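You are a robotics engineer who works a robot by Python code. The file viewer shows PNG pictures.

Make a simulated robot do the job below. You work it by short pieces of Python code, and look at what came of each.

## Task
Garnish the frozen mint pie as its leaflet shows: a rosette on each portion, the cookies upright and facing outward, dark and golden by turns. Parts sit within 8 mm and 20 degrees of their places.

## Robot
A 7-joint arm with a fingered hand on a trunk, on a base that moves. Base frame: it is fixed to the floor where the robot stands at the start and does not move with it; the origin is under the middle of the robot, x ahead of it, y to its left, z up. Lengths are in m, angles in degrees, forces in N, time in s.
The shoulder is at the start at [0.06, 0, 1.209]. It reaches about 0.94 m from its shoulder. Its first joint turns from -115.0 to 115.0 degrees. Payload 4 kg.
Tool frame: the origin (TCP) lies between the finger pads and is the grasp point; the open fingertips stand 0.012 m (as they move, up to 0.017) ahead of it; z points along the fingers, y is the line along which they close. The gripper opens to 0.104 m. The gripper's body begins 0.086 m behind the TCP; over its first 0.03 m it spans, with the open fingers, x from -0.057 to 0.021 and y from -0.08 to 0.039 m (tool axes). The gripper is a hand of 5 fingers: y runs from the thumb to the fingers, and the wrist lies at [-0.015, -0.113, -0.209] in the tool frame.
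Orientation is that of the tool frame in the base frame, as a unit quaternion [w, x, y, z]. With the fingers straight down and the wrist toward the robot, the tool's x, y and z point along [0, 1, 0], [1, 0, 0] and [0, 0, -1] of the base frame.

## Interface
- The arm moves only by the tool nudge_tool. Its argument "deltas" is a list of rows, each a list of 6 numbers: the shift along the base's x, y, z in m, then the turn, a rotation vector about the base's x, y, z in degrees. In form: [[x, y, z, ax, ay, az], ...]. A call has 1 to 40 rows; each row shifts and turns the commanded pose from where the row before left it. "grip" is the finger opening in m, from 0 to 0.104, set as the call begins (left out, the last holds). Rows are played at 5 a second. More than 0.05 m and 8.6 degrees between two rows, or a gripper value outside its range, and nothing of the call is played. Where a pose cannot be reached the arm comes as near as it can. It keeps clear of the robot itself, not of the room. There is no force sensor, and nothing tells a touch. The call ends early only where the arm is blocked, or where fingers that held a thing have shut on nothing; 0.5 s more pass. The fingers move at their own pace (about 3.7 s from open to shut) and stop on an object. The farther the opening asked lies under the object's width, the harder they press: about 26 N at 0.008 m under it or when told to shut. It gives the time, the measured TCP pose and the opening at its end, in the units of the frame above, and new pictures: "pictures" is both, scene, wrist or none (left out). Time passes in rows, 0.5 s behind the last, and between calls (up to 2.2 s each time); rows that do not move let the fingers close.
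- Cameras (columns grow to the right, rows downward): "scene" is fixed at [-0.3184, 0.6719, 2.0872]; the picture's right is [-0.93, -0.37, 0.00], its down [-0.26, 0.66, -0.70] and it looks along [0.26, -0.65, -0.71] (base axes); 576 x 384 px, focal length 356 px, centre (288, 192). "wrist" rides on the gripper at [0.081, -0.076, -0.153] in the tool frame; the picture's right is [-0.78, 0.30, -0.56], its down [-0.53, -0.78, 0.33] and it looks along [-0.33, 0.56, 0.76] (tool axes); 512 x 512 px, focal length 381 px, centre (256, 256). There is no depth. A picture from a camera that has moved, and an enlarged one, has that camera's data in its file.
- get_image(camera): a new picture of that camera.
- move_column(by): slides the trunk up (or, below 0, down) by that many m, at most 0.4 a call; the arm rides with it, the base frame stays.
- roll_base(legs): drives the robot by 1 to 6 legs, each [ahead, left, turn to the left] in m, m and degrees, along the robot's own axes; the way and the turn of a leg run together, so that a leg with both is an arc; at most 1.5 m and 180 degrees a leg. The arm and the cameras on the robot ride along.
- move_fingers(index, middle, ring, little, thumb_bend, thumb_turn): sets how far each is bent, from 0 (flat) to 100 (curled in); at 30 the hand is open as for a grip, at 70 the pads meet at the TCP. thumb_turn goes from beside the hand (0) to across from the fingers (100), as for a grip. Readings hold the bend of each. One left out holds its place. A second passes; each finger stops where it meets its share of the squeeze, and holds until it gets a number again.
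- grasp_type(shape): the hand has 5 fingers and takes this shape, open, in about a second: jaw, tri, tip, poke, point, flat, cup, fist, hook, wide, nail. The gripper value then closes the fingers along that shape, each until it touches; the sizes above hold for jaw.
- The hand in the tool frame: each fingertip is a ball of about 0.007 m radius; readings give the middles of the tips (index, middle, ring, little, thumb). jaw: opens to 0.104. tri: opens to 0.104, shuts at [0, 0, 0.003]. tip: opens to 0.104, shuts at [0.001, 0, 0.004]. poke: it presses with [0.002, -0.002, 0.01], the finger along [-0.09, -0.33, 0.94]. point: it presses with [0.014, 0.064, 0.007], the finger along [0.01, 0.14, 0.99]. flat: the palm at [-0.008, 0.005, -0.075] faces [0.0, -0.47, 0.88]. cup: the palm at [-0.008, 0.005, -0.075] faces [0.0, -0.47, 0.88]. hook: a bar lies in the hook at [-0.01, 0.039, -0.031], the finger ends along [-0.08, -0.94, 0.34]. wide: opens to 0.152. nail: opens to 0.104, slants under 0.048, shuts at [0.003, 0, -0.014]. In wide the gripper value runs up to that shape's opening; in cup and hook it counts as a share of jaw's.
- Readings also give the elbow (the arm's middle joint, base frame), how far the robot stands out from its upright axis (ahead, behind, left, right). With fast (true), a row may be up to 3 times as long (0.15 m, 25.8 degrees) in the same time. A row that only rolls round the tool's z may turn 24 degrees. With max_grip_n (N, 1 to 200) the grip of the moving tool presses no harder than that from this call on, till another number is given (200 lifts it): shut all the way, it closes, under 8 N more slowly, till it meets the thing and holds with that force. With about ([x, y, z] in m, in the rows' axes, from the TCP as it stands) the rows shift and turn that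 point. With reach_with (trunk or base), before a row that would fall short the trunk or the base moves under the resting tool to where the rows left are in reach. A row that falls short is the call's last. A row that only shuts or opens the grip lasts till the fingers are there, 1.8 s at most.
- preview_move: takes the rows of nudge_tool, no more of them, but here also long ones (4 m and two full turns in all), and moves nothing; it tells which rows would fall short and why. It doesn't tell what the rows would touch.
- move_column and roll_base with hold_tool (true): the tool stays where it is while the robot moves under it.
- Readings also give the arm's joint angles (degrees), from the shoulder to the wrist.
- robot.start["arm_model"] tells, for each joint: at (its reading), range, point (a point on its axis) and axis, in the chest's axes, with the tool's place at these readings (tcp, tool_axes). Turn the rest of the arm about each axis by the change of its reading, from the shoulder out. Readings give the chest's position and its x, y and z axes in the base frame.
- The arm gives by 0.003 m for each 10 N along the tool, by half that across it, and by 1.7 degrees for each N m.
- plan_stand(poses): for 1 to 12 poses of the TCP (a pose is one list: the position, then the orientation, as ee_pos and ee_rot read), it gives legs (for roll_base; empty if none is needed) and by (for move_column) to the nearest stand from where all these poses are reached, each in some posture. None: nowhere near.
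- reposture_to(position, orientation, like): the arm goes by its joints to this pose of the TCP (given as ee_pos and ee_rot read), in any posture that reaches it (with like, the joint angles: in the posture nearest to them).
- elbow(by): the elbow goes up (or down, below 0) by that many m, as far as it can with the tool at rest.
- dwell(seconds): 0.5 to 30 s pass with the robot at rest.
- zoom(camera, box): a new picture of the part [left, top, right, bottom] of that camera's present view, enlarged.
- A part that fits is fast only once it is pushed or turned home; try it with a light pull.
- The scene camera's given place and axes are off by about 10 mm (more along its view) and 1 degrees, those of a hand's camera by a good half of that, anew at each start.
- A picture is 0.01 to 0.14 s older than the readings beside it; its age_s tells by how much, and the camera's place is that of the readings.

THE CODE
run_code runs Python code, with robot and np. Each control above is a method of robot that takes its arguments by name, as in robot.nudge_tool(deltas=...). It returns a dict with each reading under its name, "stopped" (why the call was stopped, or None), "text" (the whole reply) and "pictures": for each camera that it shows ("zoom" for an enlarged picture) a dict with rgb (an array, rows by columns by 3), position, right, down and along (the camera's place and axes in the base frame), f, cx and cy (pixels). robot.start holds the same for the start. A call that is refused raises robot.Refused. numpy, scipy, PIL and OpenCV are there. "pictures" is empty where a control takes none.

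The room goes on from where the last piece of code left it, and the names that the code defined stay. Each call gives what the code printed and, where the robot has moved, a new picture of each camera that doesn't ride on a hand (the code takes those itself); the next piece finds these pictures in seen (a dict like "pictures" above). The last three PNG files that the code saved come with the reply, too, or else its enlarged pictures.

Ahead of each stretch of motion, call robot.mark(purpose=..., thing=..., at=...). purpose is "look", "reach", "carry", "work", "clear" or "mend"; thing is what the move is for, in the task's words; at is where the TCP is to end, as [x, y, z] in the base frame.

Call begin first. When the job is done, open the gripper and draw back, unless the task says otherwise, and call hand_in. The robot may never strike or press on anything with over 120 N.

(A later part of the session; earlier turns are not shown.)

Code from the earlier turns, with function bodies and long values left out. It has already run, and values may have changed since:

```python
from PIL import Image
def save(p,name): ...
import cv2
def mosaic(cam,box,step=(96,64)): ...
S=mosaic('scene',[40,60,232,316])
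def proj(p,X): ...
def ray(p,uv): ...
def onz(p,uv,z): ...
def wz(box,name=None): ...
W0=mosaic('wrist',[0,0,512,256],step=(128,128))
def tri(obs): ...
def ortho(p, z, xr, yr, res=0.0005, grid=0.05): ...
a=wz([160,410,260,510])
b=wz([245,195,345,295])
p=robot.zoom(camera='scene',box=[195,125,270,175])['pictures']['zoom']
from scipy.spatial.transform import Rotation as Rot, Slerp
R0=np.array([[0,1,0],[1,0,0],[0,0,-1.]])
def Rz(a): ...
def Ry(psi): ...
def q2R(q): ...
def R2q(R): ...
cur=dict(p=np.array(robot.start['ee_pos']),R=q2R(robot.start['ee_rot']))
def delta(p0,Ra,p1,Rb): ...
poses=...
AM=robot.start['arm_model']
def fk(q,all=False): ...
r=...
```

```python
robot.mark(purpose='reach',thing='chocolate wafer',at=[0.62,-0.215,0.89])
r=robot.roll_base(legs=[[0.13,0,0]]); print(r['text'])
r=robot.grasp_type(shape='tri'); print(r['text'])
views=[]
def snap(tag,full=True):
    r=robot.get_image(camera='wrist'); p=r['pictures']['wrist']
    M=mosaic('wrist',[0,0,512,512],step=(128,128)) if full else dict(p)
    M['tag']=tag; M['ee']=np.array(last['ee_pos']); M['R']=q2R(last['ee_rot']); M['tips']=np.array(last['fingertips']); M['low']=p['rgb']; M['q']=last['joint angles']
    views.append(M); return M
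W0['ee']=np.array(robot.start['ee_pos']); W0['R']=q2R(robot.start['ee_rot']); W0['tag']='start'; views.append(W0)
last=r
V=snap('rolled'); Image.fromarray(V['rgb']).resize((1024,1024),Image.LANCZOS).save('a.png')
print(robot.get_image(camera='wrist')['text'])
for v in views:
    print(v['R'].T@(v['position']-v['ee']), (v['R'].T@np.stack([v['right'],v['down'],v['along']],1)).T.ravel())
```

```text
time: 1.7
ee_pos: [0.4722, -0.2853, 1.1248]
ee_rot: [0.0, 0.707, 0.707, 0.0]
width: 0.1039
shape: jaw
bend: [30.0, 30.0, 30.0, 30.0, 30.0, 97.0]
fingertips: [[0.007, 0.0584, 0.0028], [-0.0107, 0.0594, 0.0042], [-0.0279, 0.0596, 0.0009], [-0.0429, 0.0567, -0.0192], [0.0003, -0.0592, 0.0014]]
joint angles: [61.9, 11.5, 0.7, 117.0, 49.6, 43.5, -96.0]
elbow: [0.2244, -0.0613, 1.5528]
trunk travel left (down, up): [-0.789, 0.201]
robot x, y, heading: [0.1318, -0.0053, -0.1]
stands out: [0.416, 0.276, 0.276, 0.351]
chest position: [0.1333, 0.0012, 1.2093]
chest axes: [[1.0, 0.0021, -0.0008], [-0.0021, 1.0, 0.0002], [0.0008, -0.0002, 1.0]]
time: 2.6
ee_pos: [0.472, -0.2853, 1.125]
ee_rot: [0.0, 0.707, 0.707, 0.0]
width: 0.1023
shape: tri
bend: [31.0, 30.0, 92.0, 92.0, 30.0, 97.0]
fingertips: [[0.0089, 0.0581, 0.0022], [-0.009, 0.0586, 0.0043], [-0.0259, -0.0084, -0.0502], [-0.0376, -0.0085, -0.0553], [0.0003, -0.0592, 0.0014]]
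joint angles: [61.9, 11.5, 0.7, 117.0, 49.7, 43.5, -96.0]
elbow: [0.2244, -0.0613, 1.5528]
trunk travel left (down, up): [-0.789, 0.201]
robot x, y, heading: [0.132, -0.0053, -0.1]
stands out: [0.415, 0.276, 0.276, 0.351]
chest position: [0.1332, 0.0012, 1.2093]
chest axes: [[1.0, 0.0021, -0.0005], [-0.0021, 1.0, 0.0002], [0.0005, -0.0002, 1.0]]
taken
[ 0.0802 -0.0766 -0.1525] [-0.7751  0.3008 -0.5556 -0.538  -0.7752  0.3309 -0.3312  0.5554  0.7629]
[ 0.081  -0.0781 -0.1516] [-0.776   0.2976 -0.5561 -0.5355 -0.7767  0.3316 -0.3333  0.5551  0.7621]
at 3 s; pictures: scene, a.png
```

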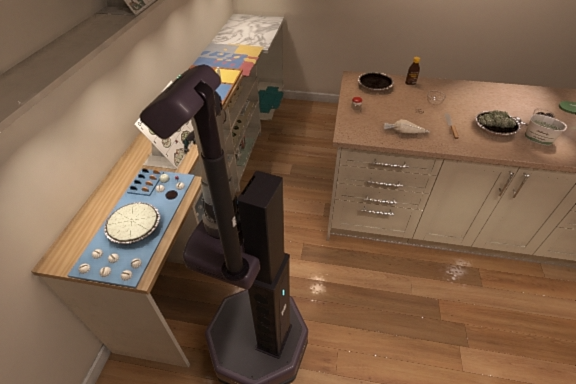

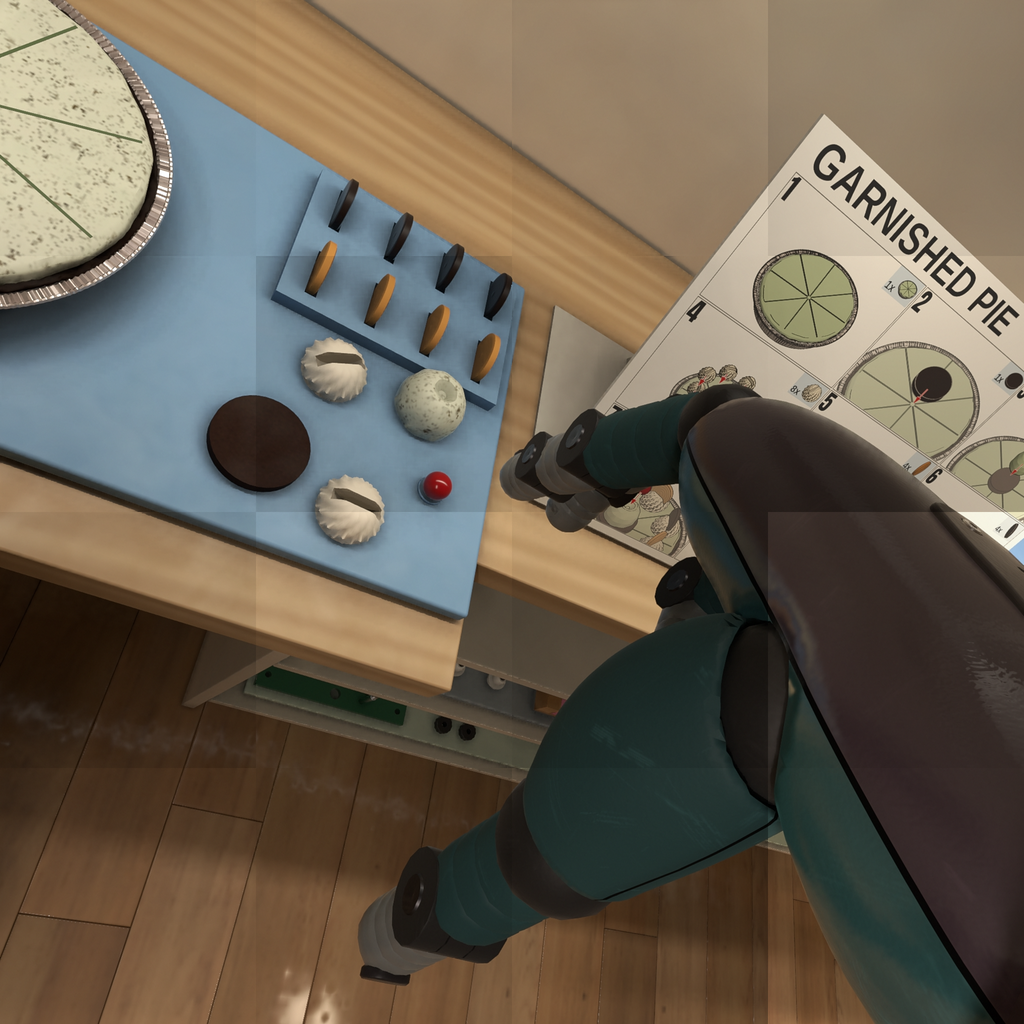

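```python
cur=dict(p=np.array([0.4715,-0.2858,1.125]),R=Ry(-0.1))
log=[]
def yaw_of(R): return np.degrees(np.arctan2(R[1,1],R[0,1]))
def play(Ps,Rs,**kw):
    global last
    rows=[];p,R=cur['p'],cur['R']
    for P,Q in zip(Ps,Rs):
        rows.append(delta(p,R,P,Q));p,R=np.array(P,float),Q
    assert len(rows)<=40,len(rows)
    pv=robot.preview_move(deltas=rows)
    if not pv['text'].startswith('every'): raise RuntimeError(pv['text'])
    last=robot.nudge_tool(deltas=rows,**kw)
    cur['p'],cur['R']=p,R
    e=np.array(last['ee_pos'])-p; er=np.degrees(Rot.from_matrix(q2R(last['ee_rot'])@R.T).as_rotvec())
    log.append(dict(p=p.copy(),R=R.copy(),r={k:v for k,v in last.items() if k not in('pictures','text')}))
    print('t',last['time'],'n',len(rows),'cmd',p,'yaw %.1f'%yaw_of(R),'err mm',np.round(e*1000,1),'deg',np.round(er,2),'w',last['width'],'stop',last['stopped'],'q',last['joint angles'])
    if last['stopped']: print(last['text'])
    return last
def line(P,R,v=0.035,w=7.0,nmin=2,**kw):
    P=np.array(P,float);d=np.linalg.norm(P-cur['p']);rv=Rot.from_matrix(R@cur['R'].T).as_rotvec();a=np.degrees(np.linalg.norm(rv))
    n=nmin
    while True:
        k=np.arange(n)+0.5; sp=np.minimum(1,np.minimum(k,n-k)/1.8); sp/=sp.sum()
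        if sp.max()*d<=v and sp.max()*a<=w: break
        n+=1
    s=np.cumsum(sp)
    return play([cur['p']+(P-cur['p'])*t for t in s],[Rot.from_rotvec(rv*t).as_matrix()@cur['R'] for t in s],**kw)
_snap=snap
def snap(tag,full=True):
    M=_snap(tag,full); M['cp']=cur['p'].copy(); M['cR']=cur['R'].copy(); M['chest']=np.array(last['chest position']); M['chax']=np.array(last['chest axes']); return M
def show(M,name,s=1024): Image.fromarray(M['rgb']).resize((s,s),Image.LANCZOS).save(name)
line([0.585,-0.22,1.03],Ry(20),grip=0.074)
V=snap('way1'); show(V,'a.png')
line([0.619,-0.215,0.94],Ry(30))
V=snap('wafer_pre'); show(V,'b.png'); print(last['text'])
```

```text
t 5.3 n 7 cmd [ 0.585 -0.22   1.03 ] yaw 20.0 err mm [-0.2  0.5  0. ] deg [ 0.25 -0.04  0.11] w 0.0737 stop None q [52.8, 30.8, 11.3, 110.6, 54.7, 34.0, -109.1]
t 6.8 n 5 cmd [ 0.619 -0.215  0.94 ] yaw 30.0 err mm [-1.1  0.  -1.4] deg [ 0.07  0.36 -0.  ] w 0.0737 stop None q [51.9, 48.1, 14.5, 101.4, 53.1, 30.9, -119.2]
time: 6.8
ee_pos: [0.6179, -0.215, 0.9386]
ee_rot: [-0.003, 0.5, 0.866, -0.001]
width: 0.0737
shape: tri
bend: [41.0, 41.0, 95.0, 96.0, 42.0, 99.0]
fingertips: [[0.0096, 0.0439, 0.0039], [-0.0085, 0.0438, 0.0042], [-0.025, -0.0064, -0.056], [-0.0353, -0.0086, -0.0623], [0.0005, -0.0451, 0.0027]]
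joint angles: [51.9, 48.1, 14.5, 101.4, 53.1, 30.9, -119.2]
elbow: [0.3548, -0.2045, 1.4428]
joints allow a turn about the tool's z of: [20.0, -150.0]
trunk travel left (down, up): [-0.789, 0.201]
robot x, y, heading: [0.1319, -0.0053, -0.1]
stands out: [0.556, 0.276, 0.276, 0.337]
chest position: [0.134, -0.0012, 1.2086]
chest axes: [[1.0, 0.0021, -0.0012], [-0.0021, 1.0, 0.0005], [0.0012, -0.0005, 1.0]]
at 7 s; pictures: scene, a.png, b.png
```

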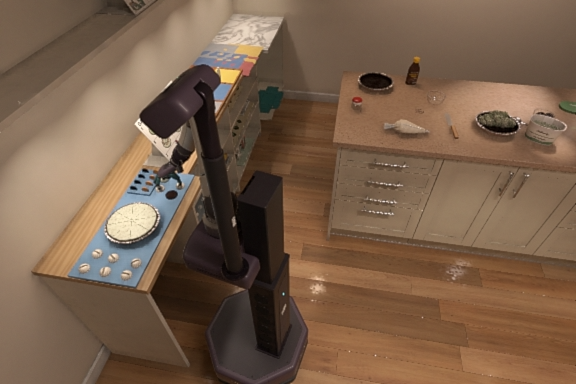

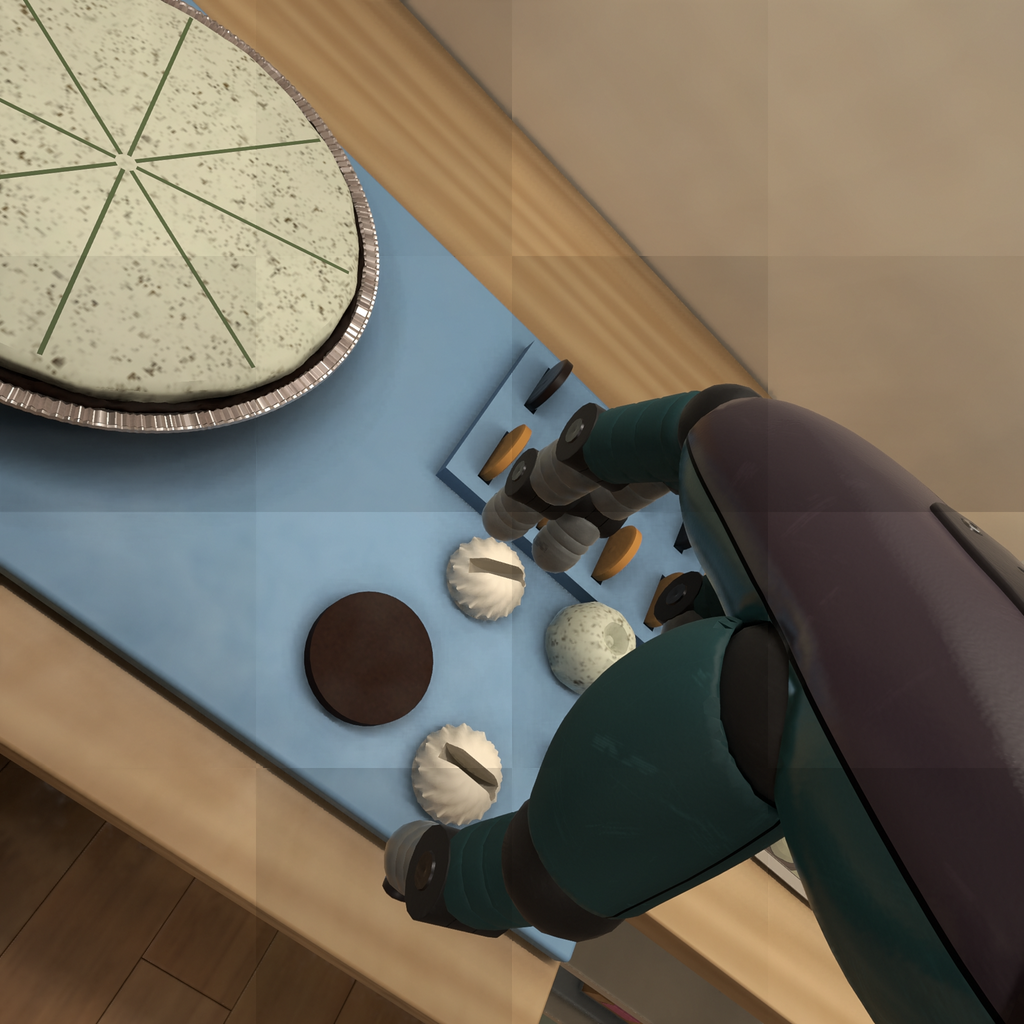

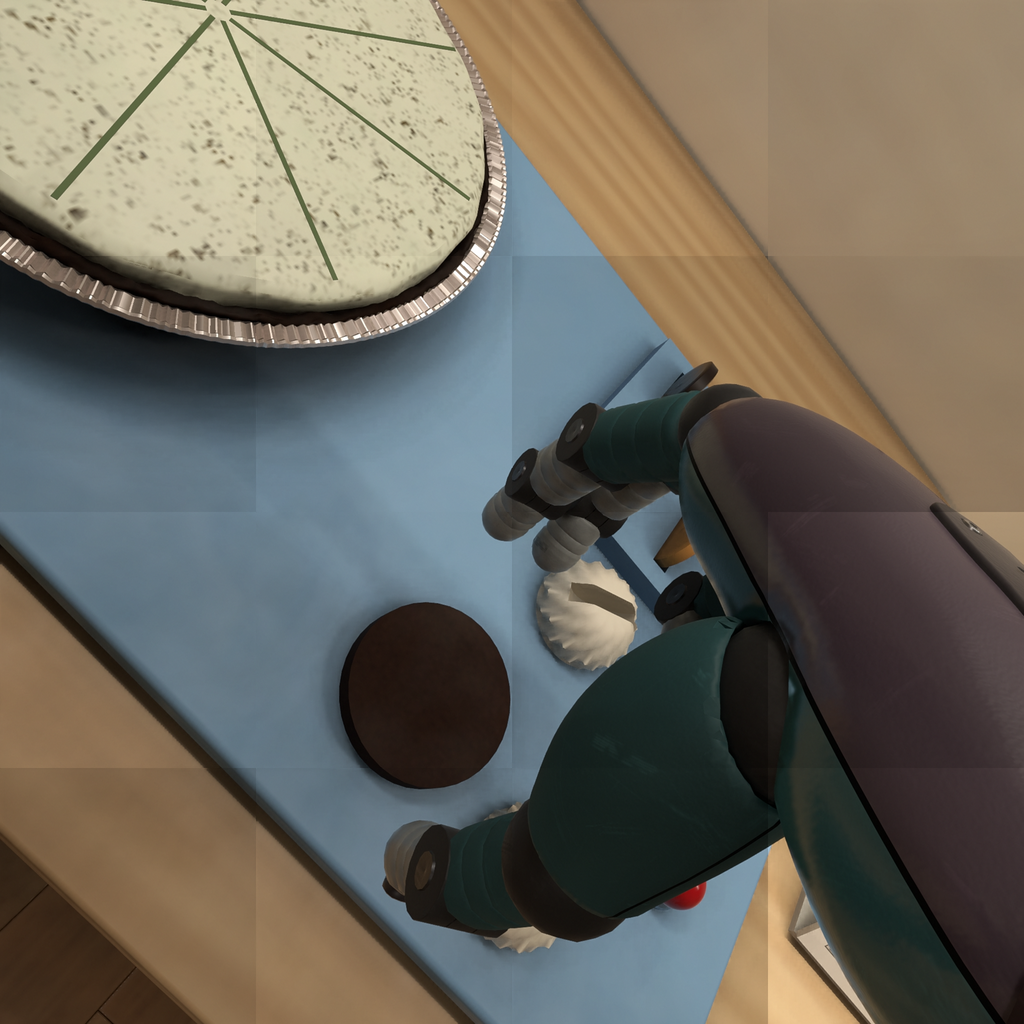

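```python
from scipy.optimize import least_squares
Tn=np.mean([v['R'].T@(v['position']-v['ee']) for v in views],0)
Cn=Rot.from_matrix([v['R'].T@np.stack([v['right'],v['down'],v['along']],1) for v in views]).mean().as_matrix()
print(Tn,Cn.T); Tn=np.array([0.081,-0.076,-0.153])
def toolcam(T=None,C=None):
    T=Tn if T is None else T; C=Cn if C is None else C
    return dict(position=T,right=C[:,0],down=C[:,1],along=C[:,2],f=1525.4,cx=1023.5,cy=1023.5)
tc=toolcam()
tiles=[]
for v in [views[1],views[3]]:
    row=[]
    for i in (0,1,4):
        c=proj(tc,v['tips'][i]); x0,y0=int(c[0])-100,int(c[1])-100
        im=v['rgb'][y0:y0+200,x0:x0+200]; im=(255*(im/255.)**0.6).astype(np.uint8); im=cv2.resize(im,(500,500),interpolation=cv2.INTER_CUBIC)
        d=v['tips'][i]-Tn; d/=np.linalg.norm(d); a=np.cross(d,[0,0,1]);a/=np.linalg.norm(a);b=np.cross(d,a)
        th=np.linspace(0,6.28,40)[:,None]
        for u in proj(tc,v['tips'][i]+0.007*(np.cos(th)*a+np.sin(th)*b)): cv2.circle(im,(int((u[0]-x0)*2.5),int((u[1]-y0)*2.5)),1,(255,0,0),-1)
        row.append(im); print(v['tag'],i,x0,y0)
    tiles.append(np.hstack(row))
Image.fromarray(np.vstack(tiles)).save('a.png')
```

```text
[ 0.0808 -0.0776 -0.1519] [[-0.7758  0.2973 -0.5565]
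 [-0.5354 -0.7769  0.3314]
 [-0.3338  0.555   0.7619]]
rolled 0 989 823
rolled 1 1074 894
rolled 4 741 1729
wafer_pre 0 950 902
wafer_pre 1 1047 972
wafer_pre 4 782 1586
at 7 s; pictures: a.png
```

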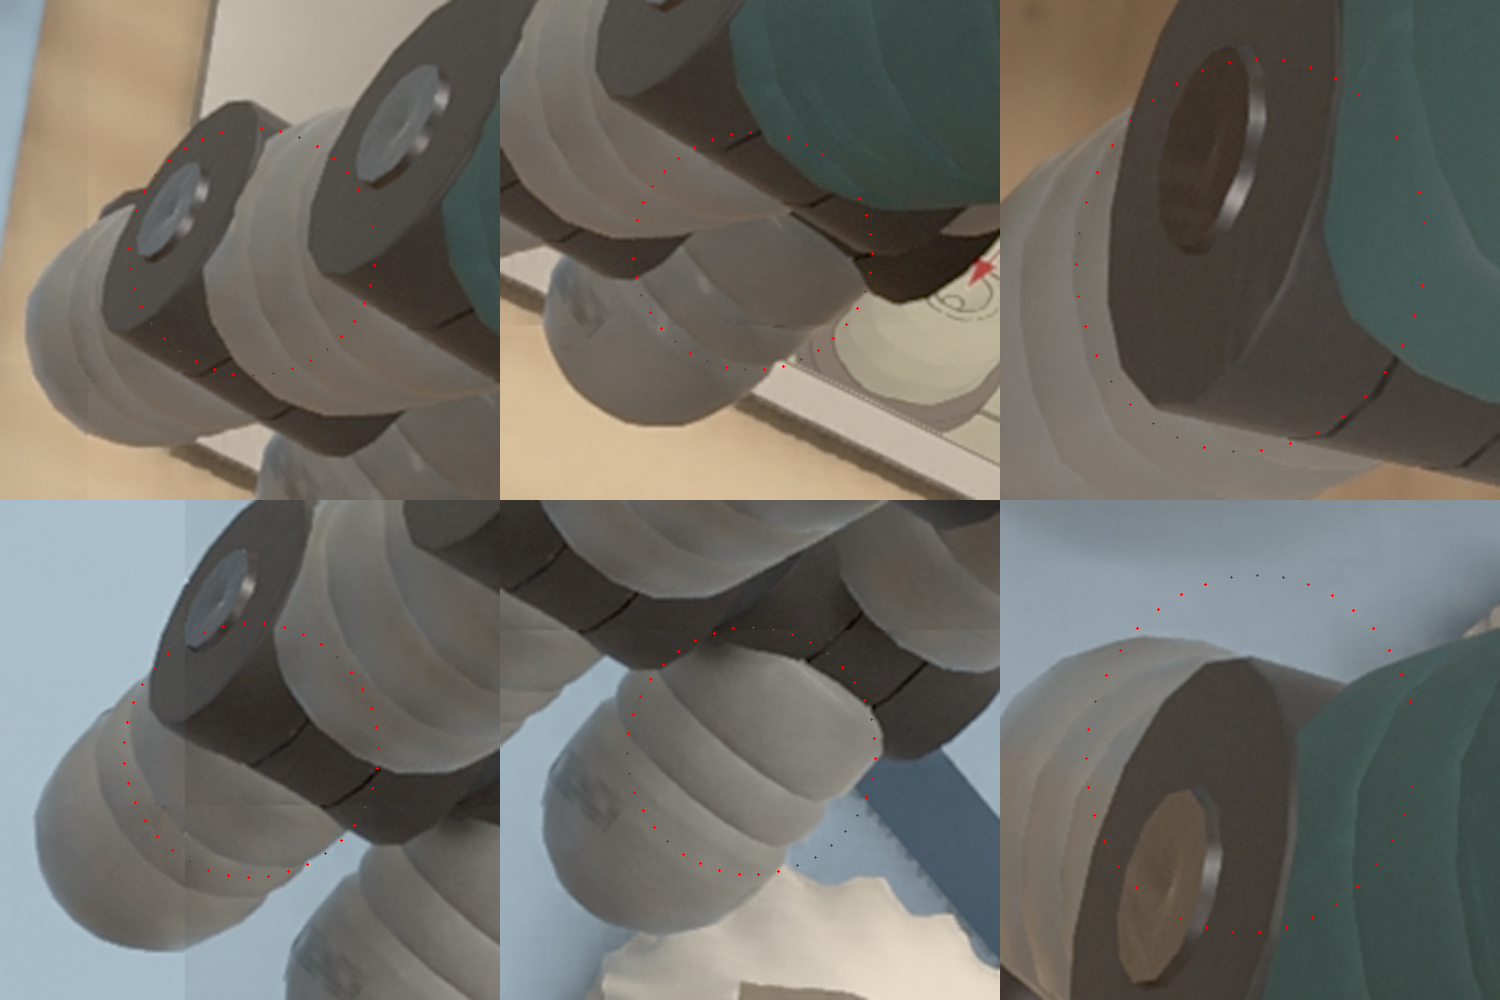

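```python
def crop(v,x0,y0,w,h,s=2,g=0.7):
    im=v['rgb'][y0:y0+h,x0:x0+w]; im=(255*(im/255.)**g).astype(np.uint8); return cv2.resize(im,None,fx=s,fy=s,interpolation=cv2.INTER_CUBIC)
Image.fromarray(np.hstack([crop(views[1],680,1720,250,250),crop(views[3],720,1590,250,250)])).save('a.png')
for v in views: v['cx']=v['cy']=1023.5
S['cx']=1487.5;S['cy']=791.5
hand_poly=np.array([[470,520],[570,390],[740,370],[1024,530],[1024,1024],[340,1024],[350,880],[400,800],[500,780],[520,580]])*2
sift=cv2.SIFT_create(6000,contrastThreshold=0.02)
def feats(v,z=0.914,xr=(0.4,0.95),yr=(-0.6,0.35),res=0.0004,mask=True):
    xs=np.arange(xr[1],xr[0],-res); ys=np.arange(yr[1],yr[0],-res)
    X,Y=np.meshgrid(xs,ys,indexing='ij'); P3=np.stack([X,Y,np.full_like(X,z)],-1)
    uv=proj(v,P3).astype(np.float32); uv[((P3-v['position'])@v['along'])<0.02]=-10
    g=cv2.GaussianBlur(cv2.cvtColor(v['rgb'],cv2.COLOR_RGB2GRAY),(0,0),0.7)
    m=np.full(g.shape,255,np.uint8)
    if mask: cv2.fillPoly(m,[hand_poly],0)
    im=cv2.remap(g,uv[...,0],uv[...,1],cv2.INTER_LINEAR); mm=cv2.erode(cv2.remap(m,uv[...,0],uv[...,1],cv2.INTER_NEAREST),np.ones((15,15)))
    k,d=sift.detectAndCompute(im,mm)
    if len(k)==0: return np.zeros((0,2)),np.zeros((0,128),np.float32),np.zeros((0,3))
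    sz=np.array([a.size for a in k]); pt=np.array([a.pt for a in k])-0.25
    P=np.stack([xr[1]-pt[:,1]*res,yr[1]-pt[:,0]*res,np.full(len(pt),z)],1)
    ok=sz<12
    return proj(v,P)[ok],d[ok],P[ok]
for v in views: v['F']=feats(v)
bf=cv2.BFMatcher()
def match(a,b):
    if len(a['F'][1])<2 or len(b['F'][1])<2: return np.zeros((0,2),int)
    m=bf.knnMatch(a['F'][1],b['F'][1],k=2); m=np.array([(x.queryIdx,x.trainIdx) for x,y in m if x.distance<0.65*y.distance]).reshape(-1,2)
    ok=[tri([(a,a['F'][0][i]),(b,b['F'][0][j])])[1][0]<0.004 for i,j in m]
    return m[ok] if len(m) else m
MM={}
for i in range(4):
    for j in range(i+1,4):
        MM[i,j]=match(views[i],views[j]); P=views[i]['F'][2][MM[i,j][:,0]]; print(i,j,len(MM[i,j]),(np.linalg.norm(P[:,:2]-[0.667,0],axis=1)<0.09).sum())
```

```text
0 1 413 273
0 2 478 390
0 3 529 414
1 2 807 486
1 3 683 511
2 3 1012 753
at 7 s; pictures: a.png
```

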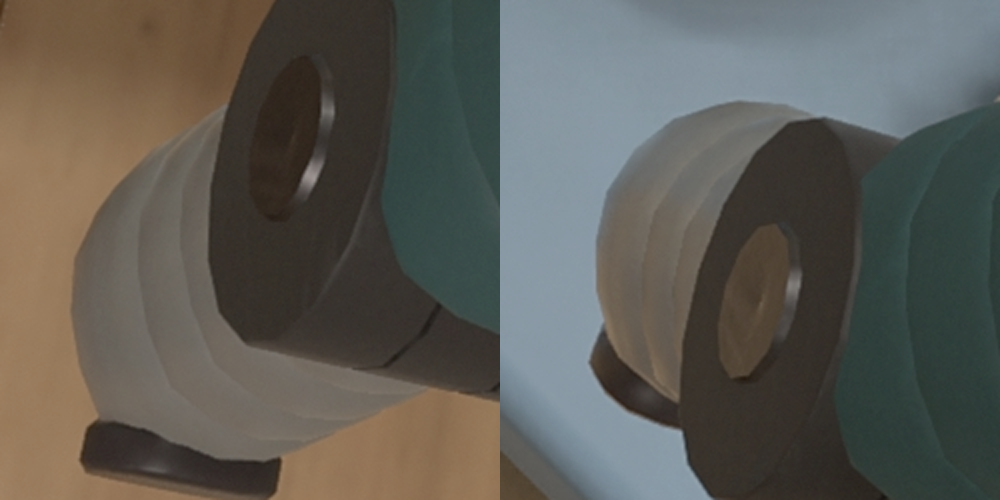

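```python
for v in views:
    Cc=np.stack([v['right'],v['down'],v['along']],1)
    print(v['tag'],v['R'].T@(v['position']-v['ee']), np.degrees(Rot.from_matrix(v['R'].T@Cc@Cn.T).as_rotvec()), (v['cR'].T@(v['position']-v['cp']),np.degrees(Rot.from_matrix(v['cR'].T@Cc@Cn.T).as_rotvec())) if 'cp' in v else '')
    v.setdefault('p0',v['position'].copy()); v.setdefault('C0',Rot.from_matrix(Cc).as_matrix())
sil=[]
def addsil(v,i,org,off,s,pts): sil.append((v['tips'][i],i,(np.array(pts,float)-off+0.5)/s-0.5+org))
addsil(views[1],0,(989,823),(0,0),2.5,[(26,330),(28,300),(45,265),(30,365),(55,405),(85,432),(120,441)])
addsil(views[1],1,(1074,894),(500,0),2.5,[(545,295),(546,335),(565,380),(600,410),(640,424),(680,425)])
addsil(views[3],0,(950,902),(0,500),2.5,[(36,815),(48,775),(75,742),(40,865),(65,910),(105,940),(160,950)])
addsil(views[3],1,(1047,972),(500,500),2.5,[(543,810),(553,765),(580,725),(548,850),(580,900),(620,928),(665,933)])
addsil(views[1],4,(680,1720),(0,0),2,[(104,200),(76,254),(72,310),(80,365),(98,417)])
addsil(views[3],4,(720,1590),(500,0),2,[(737,101),(675,119),(637,152),(608,190),(597,240),(597,290),(610,338),(640,376)])
def build_tracks(vs,MM,maxn=1500):
    par={}
    def f(a):
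        while par.setdefault(a,a)!=a: a=par[a]
        return a
    for (i,j),m in MM.items():
        for a,b in m: par[f((i,a))]=f((j,b))
    G={}
    for a in list(par): G.setdefault(f(a),[]).append(a)
    T=[g for g in G.values() if len(set(i for i,_ in g))==len(g)]
    return T
import scipy.sparse as sp
def BA(vs,T,x0=None,sp_=0.0005,sr=0.12,freef=False,verbose=True):
    n=len(vs)
    ti=np.array([k for k,g in enumerate(T) for _ in g]); vi=np.array([i for g in T for i,_ in g]); uv=np.array([vs[i]['F'][0][a] for g in T for i,a in g])
    P0=np.array([v['p0'] for v in vs]); C0=np.array([v['C0'] for v in vs])
    def cams(x):
        dT=x[0:3]*1e-3; dC=Rot.from_rotvec(np.radians(x[3:6])).as_matrix()
        e=x[10:].reshape(n,6)
        Rt=Rot.from_rotvec(np.radians(e[:,3:])).as_matrix()@C0@Cn.T
        return P0+e[:,:3]*1e-3+Rt@dT, Rt@dC@Cn, dT,dC
    def und(uv,x):
        m=(uv-1023.5)/(1525.4*(1+x[8]*0.01)); m=m*(1+x[9]*0.01*(m**2).sum(1,keepdims=True)); return np.c_[m,np.ones(len(m))]
    def res(x,full=False):
        P,C,dT,dC=cams(x)
        m=und(uv,x); d=np.einsum('nij,nj->ni',C[vi],m); d/=np.linalg.norm(d,axis=1,keepdims=True)
        M=np.eye(3)-d[:,:,None]*d[:,None,:]
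        A=np.zeros((len(T),3,3));b=np.zeros((len(T),3)); np.add.at(A,ti,M); np.add.at(b,ti,np.einsum('nij,nj->ni',M,P[vi]))
        X=np.linalg.solve(A+1e-12*np.eye(3),b[...,None])[...,0]
        Y=np.einsum('nji,nj->ni',C[vi],X[ti]-P[vi]); e=(Y[:,:2]/Y[:,2:]-m[:,:2])*1525.4
        en=np.linalg.norm(e,axis=1,keepdims=True)+1e-9; er=e*np.sqrt(np.log1p(en**2/0.25)*0.25)/en
        rs=[]
        for c,i,u in sil:
            dd=und(u,x)@(dC@Cn).T; dd/=np.linalg.norm(dd,axis=1,keepdims=True)
            rs.append(np.linalg.norm(np.cross(c-Tn-dT,dd),axis=1)*1e3-7-x[7 if i==4 else 6])
        rs=np.concatenate(rs)
        if full: return X,e,rs,P,C,dT,dC,ti
        ee=x[10:].reshape(n,6)
        return np.r_[er.ravel(),rs/0.15,ee[:,:3].ravel()/(sp_*1e3),ee[:,3:].ravel()/sr,x[:3]/5,x[3:6]/0.6,x[6:8]/0.5,x[8:10]/(1 if freef else 1e-3)]
    x=np.zeros(10+6*n)
    if x0 is not None: x[:len(x0)]=x0
    s=least_squares(res,x,max_nfev=40)
    X,e,rs,P,C,dT,dC,ti=res(s.x,True)
    cov=np.linalg.inv(s.jac.T@s.jac)
    if verbose: print('x',s.x[:10],'\nsd',np.sqrt(np.diag(cov))[:10],'\nmed px',np.median(np.linalg.norm(e,axis=1)),'sil',rs.std()); print(s.x[10:].reshape(n,6))
    return dict(x=s.x,X=X,P=P,C=C,dT=dT,dC=dC)
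T=build_tracks(views,MM); print(len(T))
for ff in (True,False):
    B=BA(views,T,freef=ff)
    X=B['X']; m=(np.linalg.norm(X[:,:2]-[0.667,0],axis=1)<0.085)&(abs(X[:,2]-0.914)<0.02)
    A=np.c_[X[m,:2]-[0.667,0],np.ones(m.sum())]; co=np.linalg.lstsq(A,X[m,2],rcond=None)[0]; print('pie plane',co,np.median(abs(A@co-X[m,2])))
```

```text
start [ 0.0802 -0.0766 -0.1525] [ 0.0679  0.0445 -0.2146] 
rolled [ 0.081  -0.0781 -0.1516] [ 0.0038  0.0278 -0.0214] 
way1 [ 0.0819 -0.0778 -0.1514] [ 0.0518 -0.0118  0.0591] (array([ 0.0817, -0.0783, -0.1516]), array([-0.07  ,  0.2134, -0.0508]))
wafer_pre [ 0.0803 -0.0781 -0.1519] [-0.1235 -0.0605  0.1769] (array([ 0.0802, -0.0783, -0.1512]), array([0.148 , 0.1795, 0.1784]))
1699
x [-0.6609  4.5169 -8.4497  0.1692  0.5107  0.8809 -0.4542  1.1799  0.9421 -0.2408] 
sd [0.5119 0.6516 0.7999 0.1166 0.1716 0.0944 0.0749 0.126  0.4804 0.2369] 
med px 0.07064820176279386 sil 0.31480270230926866
[[-0.5241  0.5083  0.1668  0.0059  0.1189 -0.0633]
 [ 0.8481 -0.9322 -0.399  -0.1181  0.0811  0.0349]
 [-0.1919 -0.5848  0.0294 -0.0417 -0.1351 -0.0358]
 [-0.132   1.0087  0.2027  0.0171 -0.1031  0.0568]]
pie plane [-0.0074  0.0117  0.9149] 5.688914091217523e-05
x [-0.7666  5.5943 -7.129   0.2188  0.3862  0.9163 -0.4387  1.2056  0.      0.    ] 
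sd [0.4499 0.3578 0.4243 0.1139 0.1557 0.0922 0.0744 0.1255 0.001  0.001 ] 
med px 0.06884307975705793 sil 0.31671078653842055
[[-0.5545  0.4166  0.0258 -0.0167  0.1395 -0.1072]
 [ 0.9255 -0.9445 -0.2538 -0.1582  0.0739  0.0142]
 [-0.1075 -0.4663  0.0163 -0.0276 -0.1448 -0.0175]
 [-0.2636  0.9944  0.2117  0.0571 -0.1048  0.0823]]
pie plane [-0.0034  0.0127  0.9147] 5.434325945974372e-05
at 7 s; pictures: none, as the robot has not moved
```

```python
Tn=np.array([0.081,-0.0764,-0.1526])
def prior(v):
    if 'pr' not in v:
        v['pr']=v['position'].copy(); v['Cr']=Rot.from_matrix(np.stack([v['right'],v['down'],v['along']],1)).as_matrix()
    v['cx']=v['cy']=1023.5
    v['C0']=Rot.from_matrix([v['Cr'],v['R']@Cn]).mean().as_matrix()
    v['p0']=0.5*v['pr']+0.5*(v['ee']+v['C0']@Cn.T@Tn)
for v in views: prior(v)
PC=np.array([0.667,0.0])
def BA(vs,T,x0=None,sp_=0.0005,sr=0.12,freef=False,verbose=True):
    n=len(vs)
    ti=np.array([k for k,g in enumerate(T) for _ in g]); vi=np.array([i for g in T for i,_ in g]); uv=np.array([vs[i]['F'][0][a] for g in T for i,a in g])
    Pg=np.array([vs[g[0][0]]['F'][2][g[0][1]] for g in T]); pm=np.linalg.norm(Pg[:,:2]-PC,axis=1)<0.085
    Ap=np.c_[Pg[pm,:2]-PC,np.ones(pm.sum())]; st={'w':np.ones(pm.sum())}
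    P0=np.array([v['p0'] for v in vs]); C0=np.array([v['C0'] for v in vs])
    def cams(x):
        dT=x[0:3]*1e-3; dC=Rot.from_rotvec(np.radians(x[3:6])).as_matrix()
        e=x[10:].reshape(n,6)
        Rt=Rot.from_rotvec(np.radians(e[:,3:])).as_matrix()@C0@Cn.T
        return P0+e[:,:3]*1e-3+Rt@dT, Rt@dC@Cn, dT,dC
    def und(uv,x):
        m=(uv-1023.5)/(1525.4*(1+x[8]*0.01)); m=m*(1+x[9]*0.01*(m**2).sum(1,keepdims=True)); return np.c_[m,np.ones(len(m))]
    def res(x,full=False):
        P,C,dT,dC=cams(x)
        m=und(uv,x); d=np.einsum('nij,nj->ni',C[vi],m); d/=np.linalg.norm(d,axis=1,keepdims=True)
        M=np.eye(3)-d[:,:,None]*d[:,None,:]
        A=np.zeros((len(T),3,3));b=np.zeros((len(T),3)); np.add.at(A,ti,M); np.add.at(b,ti,np.einsum('nij,nj->ni',M,P[vi]))
        X=np.linalg.solve(A+1e-12*np.eye(3),b[...,None])[...,0]
        Y=np.einsum('nji,nj->ni',C[vi],X[ti]-P[vi]); e=(Y[:,:2]/Y[:,2:]-m[:,:2])*1525.4
        en=np.linalg.norm(e,axis=1,keepdims=True)+1e-9; er=e*np.sqrt(np.log1p(en**2/0.25)*0.25)/en
        rs=[]
        for c,i,u in sil:
            dd=und(u,x)@(dC@Cn).T; dd/=np.linalg.norm(dd,axis=1,keepdims=True)
            rs.append(np.linalg.norm(np.cross(c-Tn-dT,dd),axis=1)*1e3-7-x[7 if i==4 else 6])
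        rs=np.concatenate(rs)
        co=np.linalg.lstsq(Ap*st['w'][:,None],X[pm,2]*st['w'],rcond=None)[0]
        if full: return X,e,rs,P,C,dT,dC,co
        ee=x[10:].reshape(n,6)
        return np.r_[er.ravel(),rs/0.3,co[:2]/st['s'],ee[:,:3].ravel()/(sp_*1e3),ee[:,3:].ravel()/sr,x[:3]/5,x[3:6]/0.6,x[6:8]/1,x[8:10]/(1 if freef else 1e-3)]
    x=np.zeros(10+6*n)
    if x0 is not None: x[:len(x0)]=x0
    for s_ in (1.,0.0003):
        st['s']=s_
        s=least_squares(res,x,max_nfev=25); x=s.x
        X,e,rs,P,C,dT,dC,co=res(s.x,True)
        for it in range(8):
            d=abs(Ap@co-X[pm,2]); st['w']=(d<max(0.0002,2*np.median(d))).astype(float); co=np.linalg.lstsq(Ap*st['w'][:,None],X[pm,2]*st['w'],rcond=None)[0]
    cov=np.linalg.inv(s.jac.T@s.jac)
    if verbose: print('x',s.x[:10],'\nsd',np.sqrt(np.diag(cov))[:10],'\nmed px',np.median(np.linalg.norm(e,axis=1)),'sil',rs.std(),'plane',co,'cost',s.cost); print(s.x[10:].reshape(n,6))
    return dict(x=s.x,X=X,P=P,C=C,dT=dT,dC=dC,zp=co[2])
BA(views,T,freef=True)
B=BA(views,T)
def setcam(v,P,C): v['position']=P.copy(); v['right'],v['down'],v['along']=C[:,0].copy(),C[:,1].copy(),C[:,2].copy()
for v,P,C in zip(views,B['P'],B['C']): setcam(v,P,C)
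Image.fromarray(np.vstack([np.hstack([crop(views[0],560,400,500,400,1.5),crop(views[1],400,650,500,400,1.5)]),np.hstack([crop(views[2],580,1060,500,400,1.5),crop(views[3],640,1190,500,400,1.5)])])).save('a.png')
```

```text
x [ 0.3187  5.0546 -7.0325  0.1172 -0.1028  0.6762 -0.4196  0.9733  0.3875 -0.1982] 
sd [0.3852 0.6469 0.769  0.1142 0.1318 0.1364 0.148  0.2086 0.4059 0.195 ] 
med px 0.06598014573313413 sil 0.3408010545560622 plane [-0.0001  0.0001  0.9138] cost 120.35801092150348
[[-0.3789  0.4154 -0.0132  0.052   0.0529  0.0378]
 [ 0.4842 -0.4666 -0.0921 -0.0391  0.0399  0.0577]
 [-0.359  -0.098  -0.314  -0.034  -0.0308 -0.0434]
 [ 0.2534  0.1499  0.42   -0.0369 -0.0598 -0.0124]]
x [ 0.3205  5.5035 -6.4084  0.1452 -0.1975  0.6623 -0.4106  0.949   0.     -0.    ] 
sd [0.3832 0.3104 0.488  0.0916 0.0938 0.1226 0.1477 0.2023 0.001  0.001 ] 
med px 0.06570517494592182 sil 0.3455817586994013 plane [-0.      0.0002  0.9133] cost 120.87707784157959
[[-0.3855  0.4231 -0.0045  0.0233  0.0661  0.0197]
 [ 0.4459 -0.4318 -0.1218 -0.0614  0.0147  0.0478]
 [-0.3376 -0.1173 -0.3188 -0.0148 -0.0303 -0.0228]
 [ 0.2771  0.1253  0.4455 -0.0302 -0.026   0.0019]]
at 7 s; pictures: a.png
```

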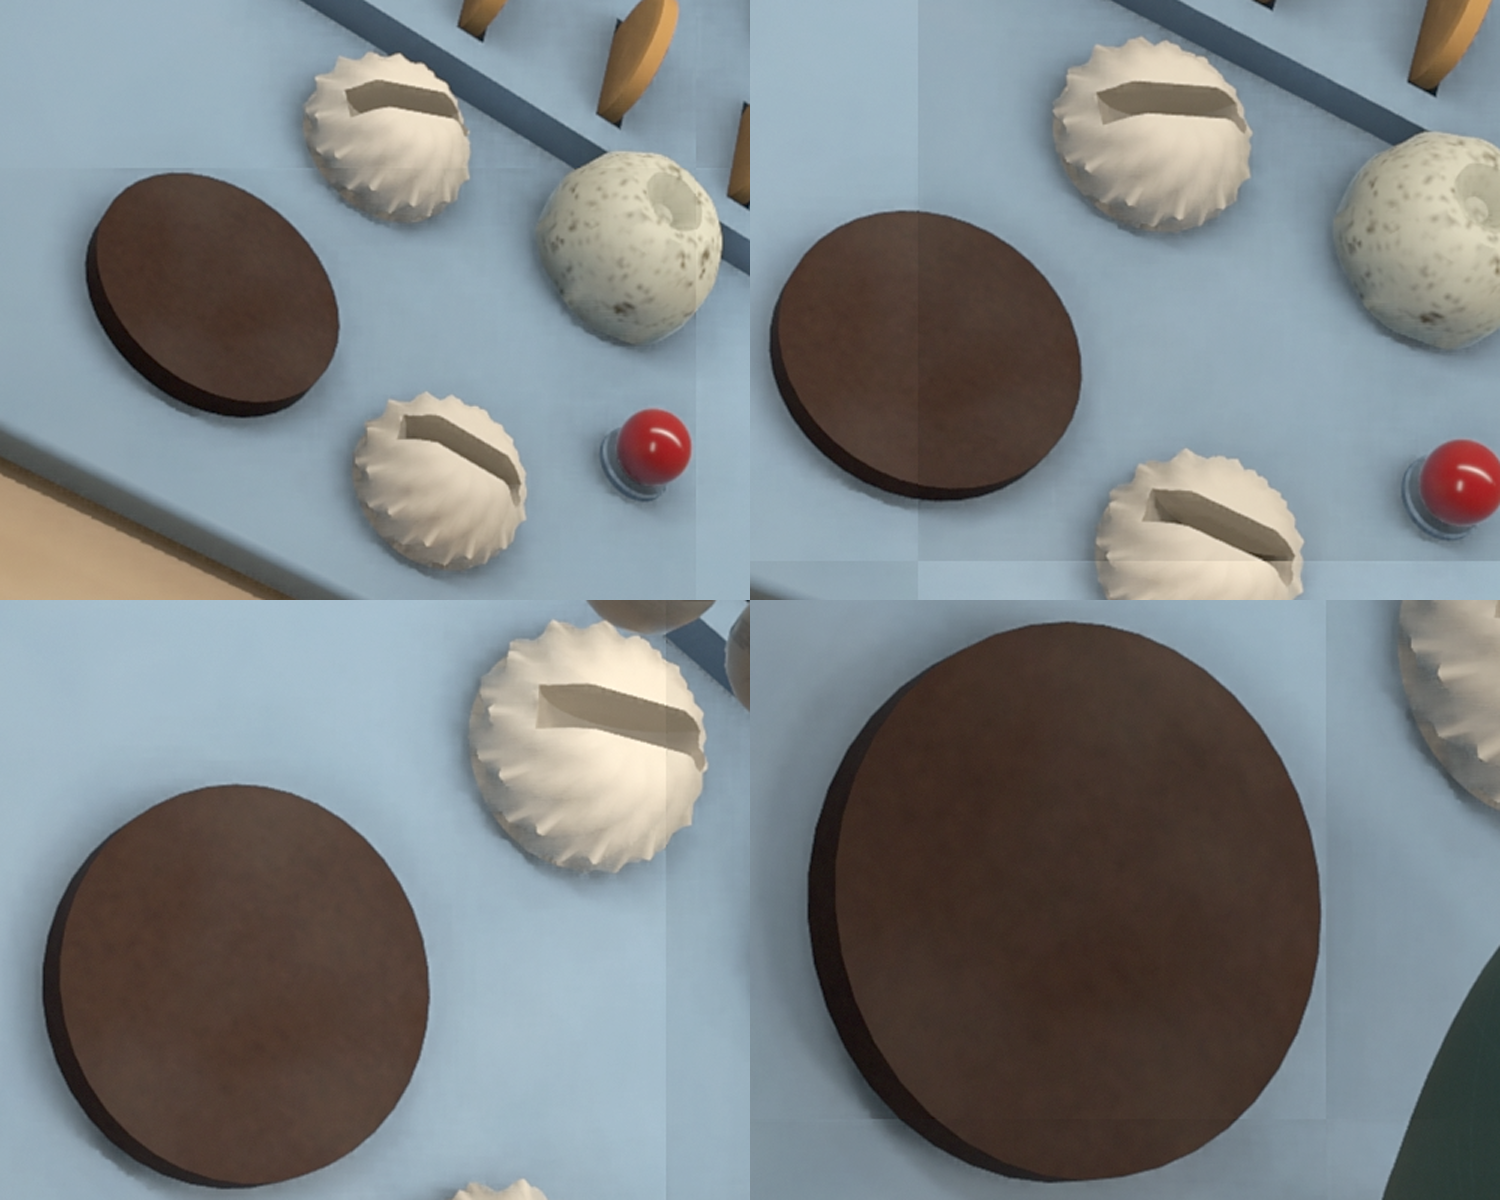

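```python
from scipy import ndimage as ndi
TH=np.linspace(0,2*np.pi,90,endpoint=False); DIRS=np.stack([np.cos(TH),np.sin(TH)],1)
def seg(v,P,fn,rad=300,op=3):
    c=proj(v,P).astype(int); x0,y0=max(c[0]-rad,0),max(c[1]-rad,0)
    im=cv2.GaussianBlur(v['rgb'][y0:c[1]+rad,x0:c[0]+rad].astype(np.float32),(0,0),0.7)
    m=ndi.binary_opening(ndi.binary_fill_holes(fn(im)),iterations=op); L,n=ndi.label(m); l=L[c[1]-y0,c[0]-x0]
    if l==0: return None
    yy,xx=np.nonzero((L==l)&~ndi.binary_erosion(L==l)); return np.c_[xx+x0,yy+y0].astype(float)
notblue=lambda im: im[...,0]>0.85*im[...,2]
def circ(c,r,z): return np.c_[c[0]+r*DIRS[:,0],c[1]+r*DIRS[:,1],np.full(len(TH),z)]
def supp(uv): return (uv@DIRS.T).max(0)
obs=[(v,supp(seg(v,[0.62,-0.215,0.885],lambda im:im[...,2]<75))+0.2) for v in views]
f=lambda x: np.concatenate([supp(proj(v,np.r_[circ(x,x[2],x[3]),circ(x,x[2],x[4])]))-h for v,h in obs])
s=least_squares(f,[0.62,-0.215,0.028,0.878,0.885],x_scale=1e-3,loss='soft_l1'); print('wafer',s.x,s.fun.std()); WAF=s.x
def sph_res(v,c,r,uv): return (np.linalg.norm(np.cross(c-v['position'],ray(v,uv)),axis=1)-r)*1e3
obs=[(v,seg(v,[0.66,-0.32,0.89],lambda im:im[...,0]>1.3*im[...,2])) for v in views[:2]]
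s=least_squares(lambda x:np.concatenate([sph_res(v,x[:3],x[3],u) for v,u in obs]),[0.66,-0.32,0.89,0.009],x_scale=1e-3,loss='soft_l1'); print('cherry',s.x,s.fun.std()); CHE=s.x
obs=[(v,seg(v,[0.703,-0.292,0.897],notblue,rad=90,op=8)) for v in views[:2]]
s=least_squares(lambda x:np.concatenate([sph_res(v,x[:3],x[3],u) for v,u in obs]),[0.703,-0.292,0.897,0.022],x_scale=1e-3,loss='soft_l1'); print('scoop',s.x,s.fun.std()); SCO=s.x
X=B['X']; m=(X[:,2]>0.85)&(X[:,2]<0.885); print(np.histogram(X[m,2],bins=np.arange(0.86,0.886,0.001)))
Image.fromarray(np.hstack([ortho(views[2],B['zp'],(0.54,0.8),(-0.13,0.13),0.0004,0.02),ortho(views[1],0.903,(0.58,0.84),(-0.37,-0.11),0.0004,0.02)[:650]][0:1])).save('a.png')
Image.fromarray(ortho(views[1],0.903,(0.58,0.88),(-0.37,-0.13),0.0003,0.02)).save('b.png')
def fitpie(v,z,c0=None,a0=34.6,rmin=0.01):
    c0=PC if c0 is None else c0
    g=cv2.GaussianBlur(v['rgb'][...,0].astype(np.float32),(0,0),1)
    x=np.r_[c0,a0]
    for wd in (0.008,0.003):
        pts=[];ks=[]
        for k in range(8):
            a=np.radians(x[2]+45*k);d=np.array([np.cos(a),np.sin(a)]);nn=np.array([-d[1],d[0]])
            for r_ in np.arange(rmin,0.088,0.005):
                t=np.arange(-wd,wd,0.0001); rr=r_+np.linspace(0,0.005,12)
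                P=x[:2]+rr[:,None,None]*d+t[None,:,None]*nn; uv=proj(v,np.dstack([P,np.full(P.shape[:2],z)])).astype(np.float32)
                if uv.min()<2 or uv[...,0].max()>v['rgb'].shape[1]-3 or uv[...,1].max()>v['rgb'].shape[0]-3: continue
                pr=np.median(cv2.remap(g,uv[...,0],uv[...,1],cv2.INTER_LINEAR),0); md=np.median(pr); mk=pr<(md+pr.min())/2
                if pr.min()<0.7*md and 6<mk.sum()<28 and np.ptp(t[mk])<0.003 and not mk[0] and not mk[-1]: pts.append(x[:2]+(r_+0.0025)*d+t[mk].mean()*nn); ks.append(k)
        pts=np.array(pts);ks=np.array(ks)
        s=least_squares(lambda x:1e3*(-(pts[:,0]-x[0])*np.sin(np.radians(x[2]+45*ks))+(pts[:,1]-x[1])*np.cos(np.radians(x[2]+45*ks))),x,x_scale=[1e-3,1e-3,1],loss='soft_l1',f_scale=0.2); x=s.x
    return x,len(pts),s.fun.std()
for v in views[2:]: print(fitpie(v,B['zp']+0.0003))
```

```text
wafer [ 0.6329 -0.2217  0.0289  0.8716  0.8805] 1.7202047892608887
cherry [ 0.6735 -0.3285  0.8828  0.0089] 0.1778745467684461
scoop [ 0.7244 -0.3002  0.8844  0.0233] 0.7066912626490485
(array([0, 0, 0, 0, 1, 0, 0, 1, 2, 1, 0, 0, 0, 1, 0, 0, 3, 1, 1, 3, 3, 3, 3, 1, 2, 0]), array([0.86 , 0.861, 0.862, 0.863, 0.864, 0.865, 0.866, 0.867, 0.868, 0.869, 0.87 , 0.871, 0.872, 0.873, 0.874, 0.875, 0.876, 0.877, 0.878, 0.879, 0.88 ,
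       0.881, 0.882, 0.883, 0.884, 0.885, 0.886]))
Traceback (most recent call last):
  File "code14", line 41, in <module>
    for v in views[2:]: print(fitpie(v,B['zp']+0.0003))
                              ~~~~~~^^^^^^^^^^^^^^^^^^
  File "code14", line 39, in fitpie
    s=least_squares(lambda x:1e3*(-(pts[:,0]-x[0])*np.sin(np.radians(x[2]+45*ks))+(pts[:,1]-x[1])*np.cos(np.radians(x[2]+45*ks))),x,x_scale=[1e-3,1e-3,1],loss='soft_l1',f_scale=0.2); x=s.x
  File "code14", line 39, in <lambda>
    s=least_squares(lambda x:1e3*(-(pts[:,0]-x[0])*np.sin(np.radians(x[2]+45*ks))+(pts[:,1]-x[1])*np.cos(np.radians(x[2]+45*ks))),x,x_scale=[1e-3,1e-3,1],loss='soft_l1',f_scale=0.2); x=s.x
                                    ~~~^^^^^
IndexError: too many indices for array: array is 1-dimensional, but 2 were indexed
at 7 s; pictures: a.png, b.png
```

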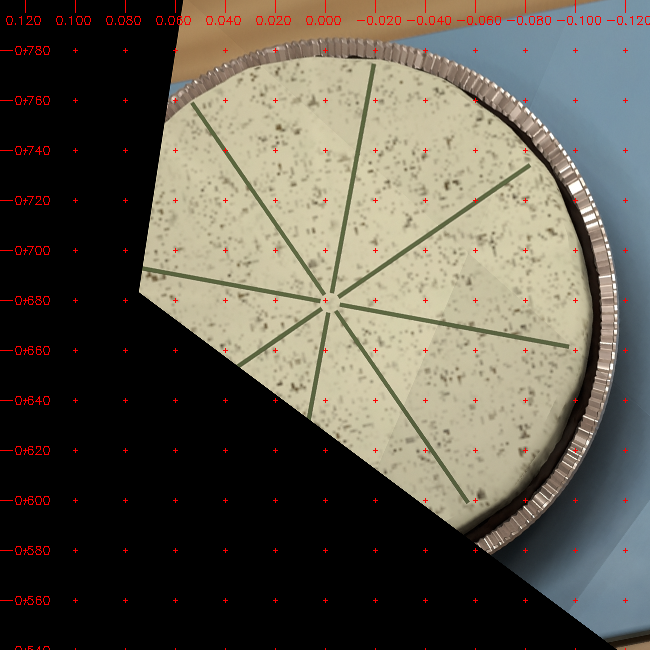

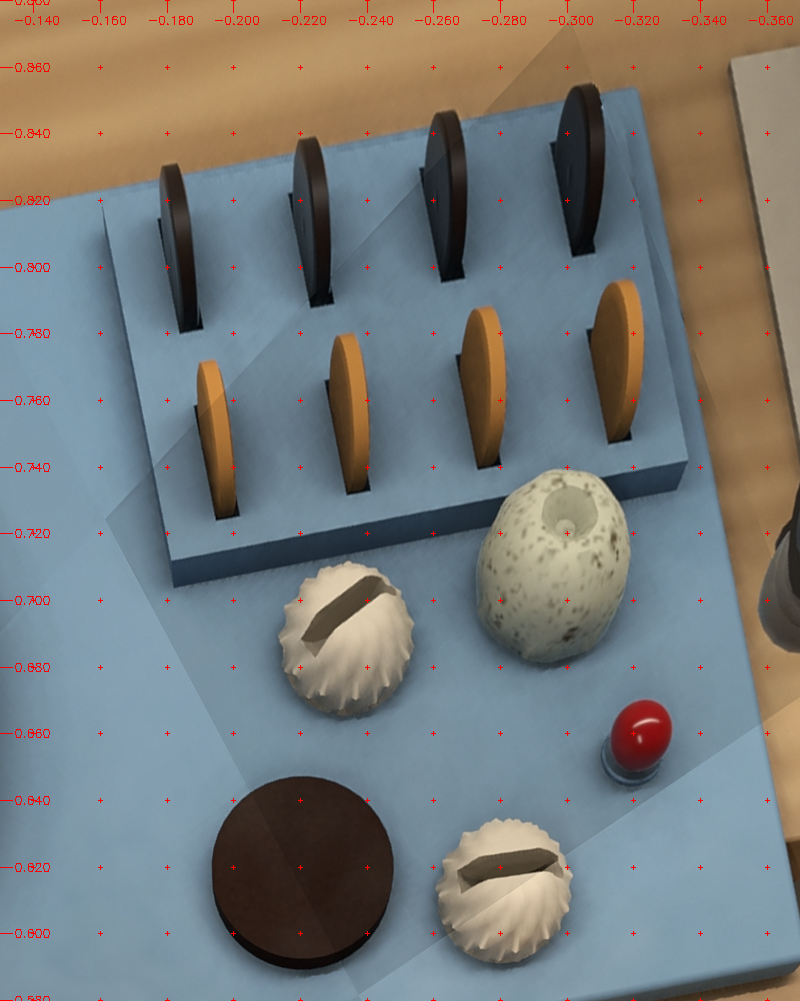

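```python
PC=np.array([0.679,-0.002])
for v in views[2:]: print(fitpie(v,B['zp']+0.0003))
def edge_fit(vs,model,x0,chan=lambda im:im[...,2],wd=8,its=3,verbose=True):
    # model(x)-> 3D points whose convex outline is the silhouette
    x=np.array(x0,float); G=[cv2.GaussianBlur(np.log(chan(v['rgb'].astype(np.float32)+5)),(0,0),0.8) for v in vs]
    for it in range(its):
        ob=[]
        for v,g in zip(vs,G):
            uv=proj(v,model(x)); k=(uv@DIRS.T).argmax(0); t=np.arange(-wd,wd,0.1)
            q=(uv[k][:,None,:]+t[None,:,None]*DIRS[:,None,:]).astype(np.float32)
            pr=np.exp(cv2.remap(g,q[...,0],q[...,1],cv2.INTER_CUBIC)); gr=ndi.gaussian_filter1d(pr,6,axis=1,order=1,mode='nearest')
            ob.append((uv[k]*DIRS).sum(1)+t[gr.argmax(1)])
        s=least_squares(lambda x:np.concatenate([supp(proj(v,model(x)))-h for v,h in zip(vs,ob)]),x,x_scale=1e-3,loss='cauchy',f_scale=0.7); x=s.x
    if verbose: print(x,np.median(abs(s.fun.reshape(len(vs),-1)),1))
    return x
cyl=lambda x: np.r_[circ(x,x[2],x[3]),circ(x,x[2],x[4])]
WAF=edge_fit(views,cyl,WAF)
Image.fromarray(np.vstack([np.hstack([crop(views[0],680,300,120,120,4),crop(views[1],510,530,120,120,4),crop(views[2],840,880,120,120,4)])])).save('a.png')
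Image.fromarray(np.vstack([np.hstack([crop(views[0],745,420,150,150,4),crop(views[1],595,665,150,150,4)]),np.hstack([crop(views[2],870,1060,200,200,3),crop(views[3],1055,1110,240,240,2.5)])])).save('b.png')
```

```text
(array([ 0.6788, -0.002 , 34.6156]), 106, np.float64(0.022697675537158492))
(array([ 0.6788, -0.0021, 34.6152]), 64, np.float64(0.019812838989718497))
[ 0.633  -0.2216  0.029   0.873   0.8804] [0.0956 0.1012 0.0999 0.1079]
at 7 s; pictures: a.png, b.png
```

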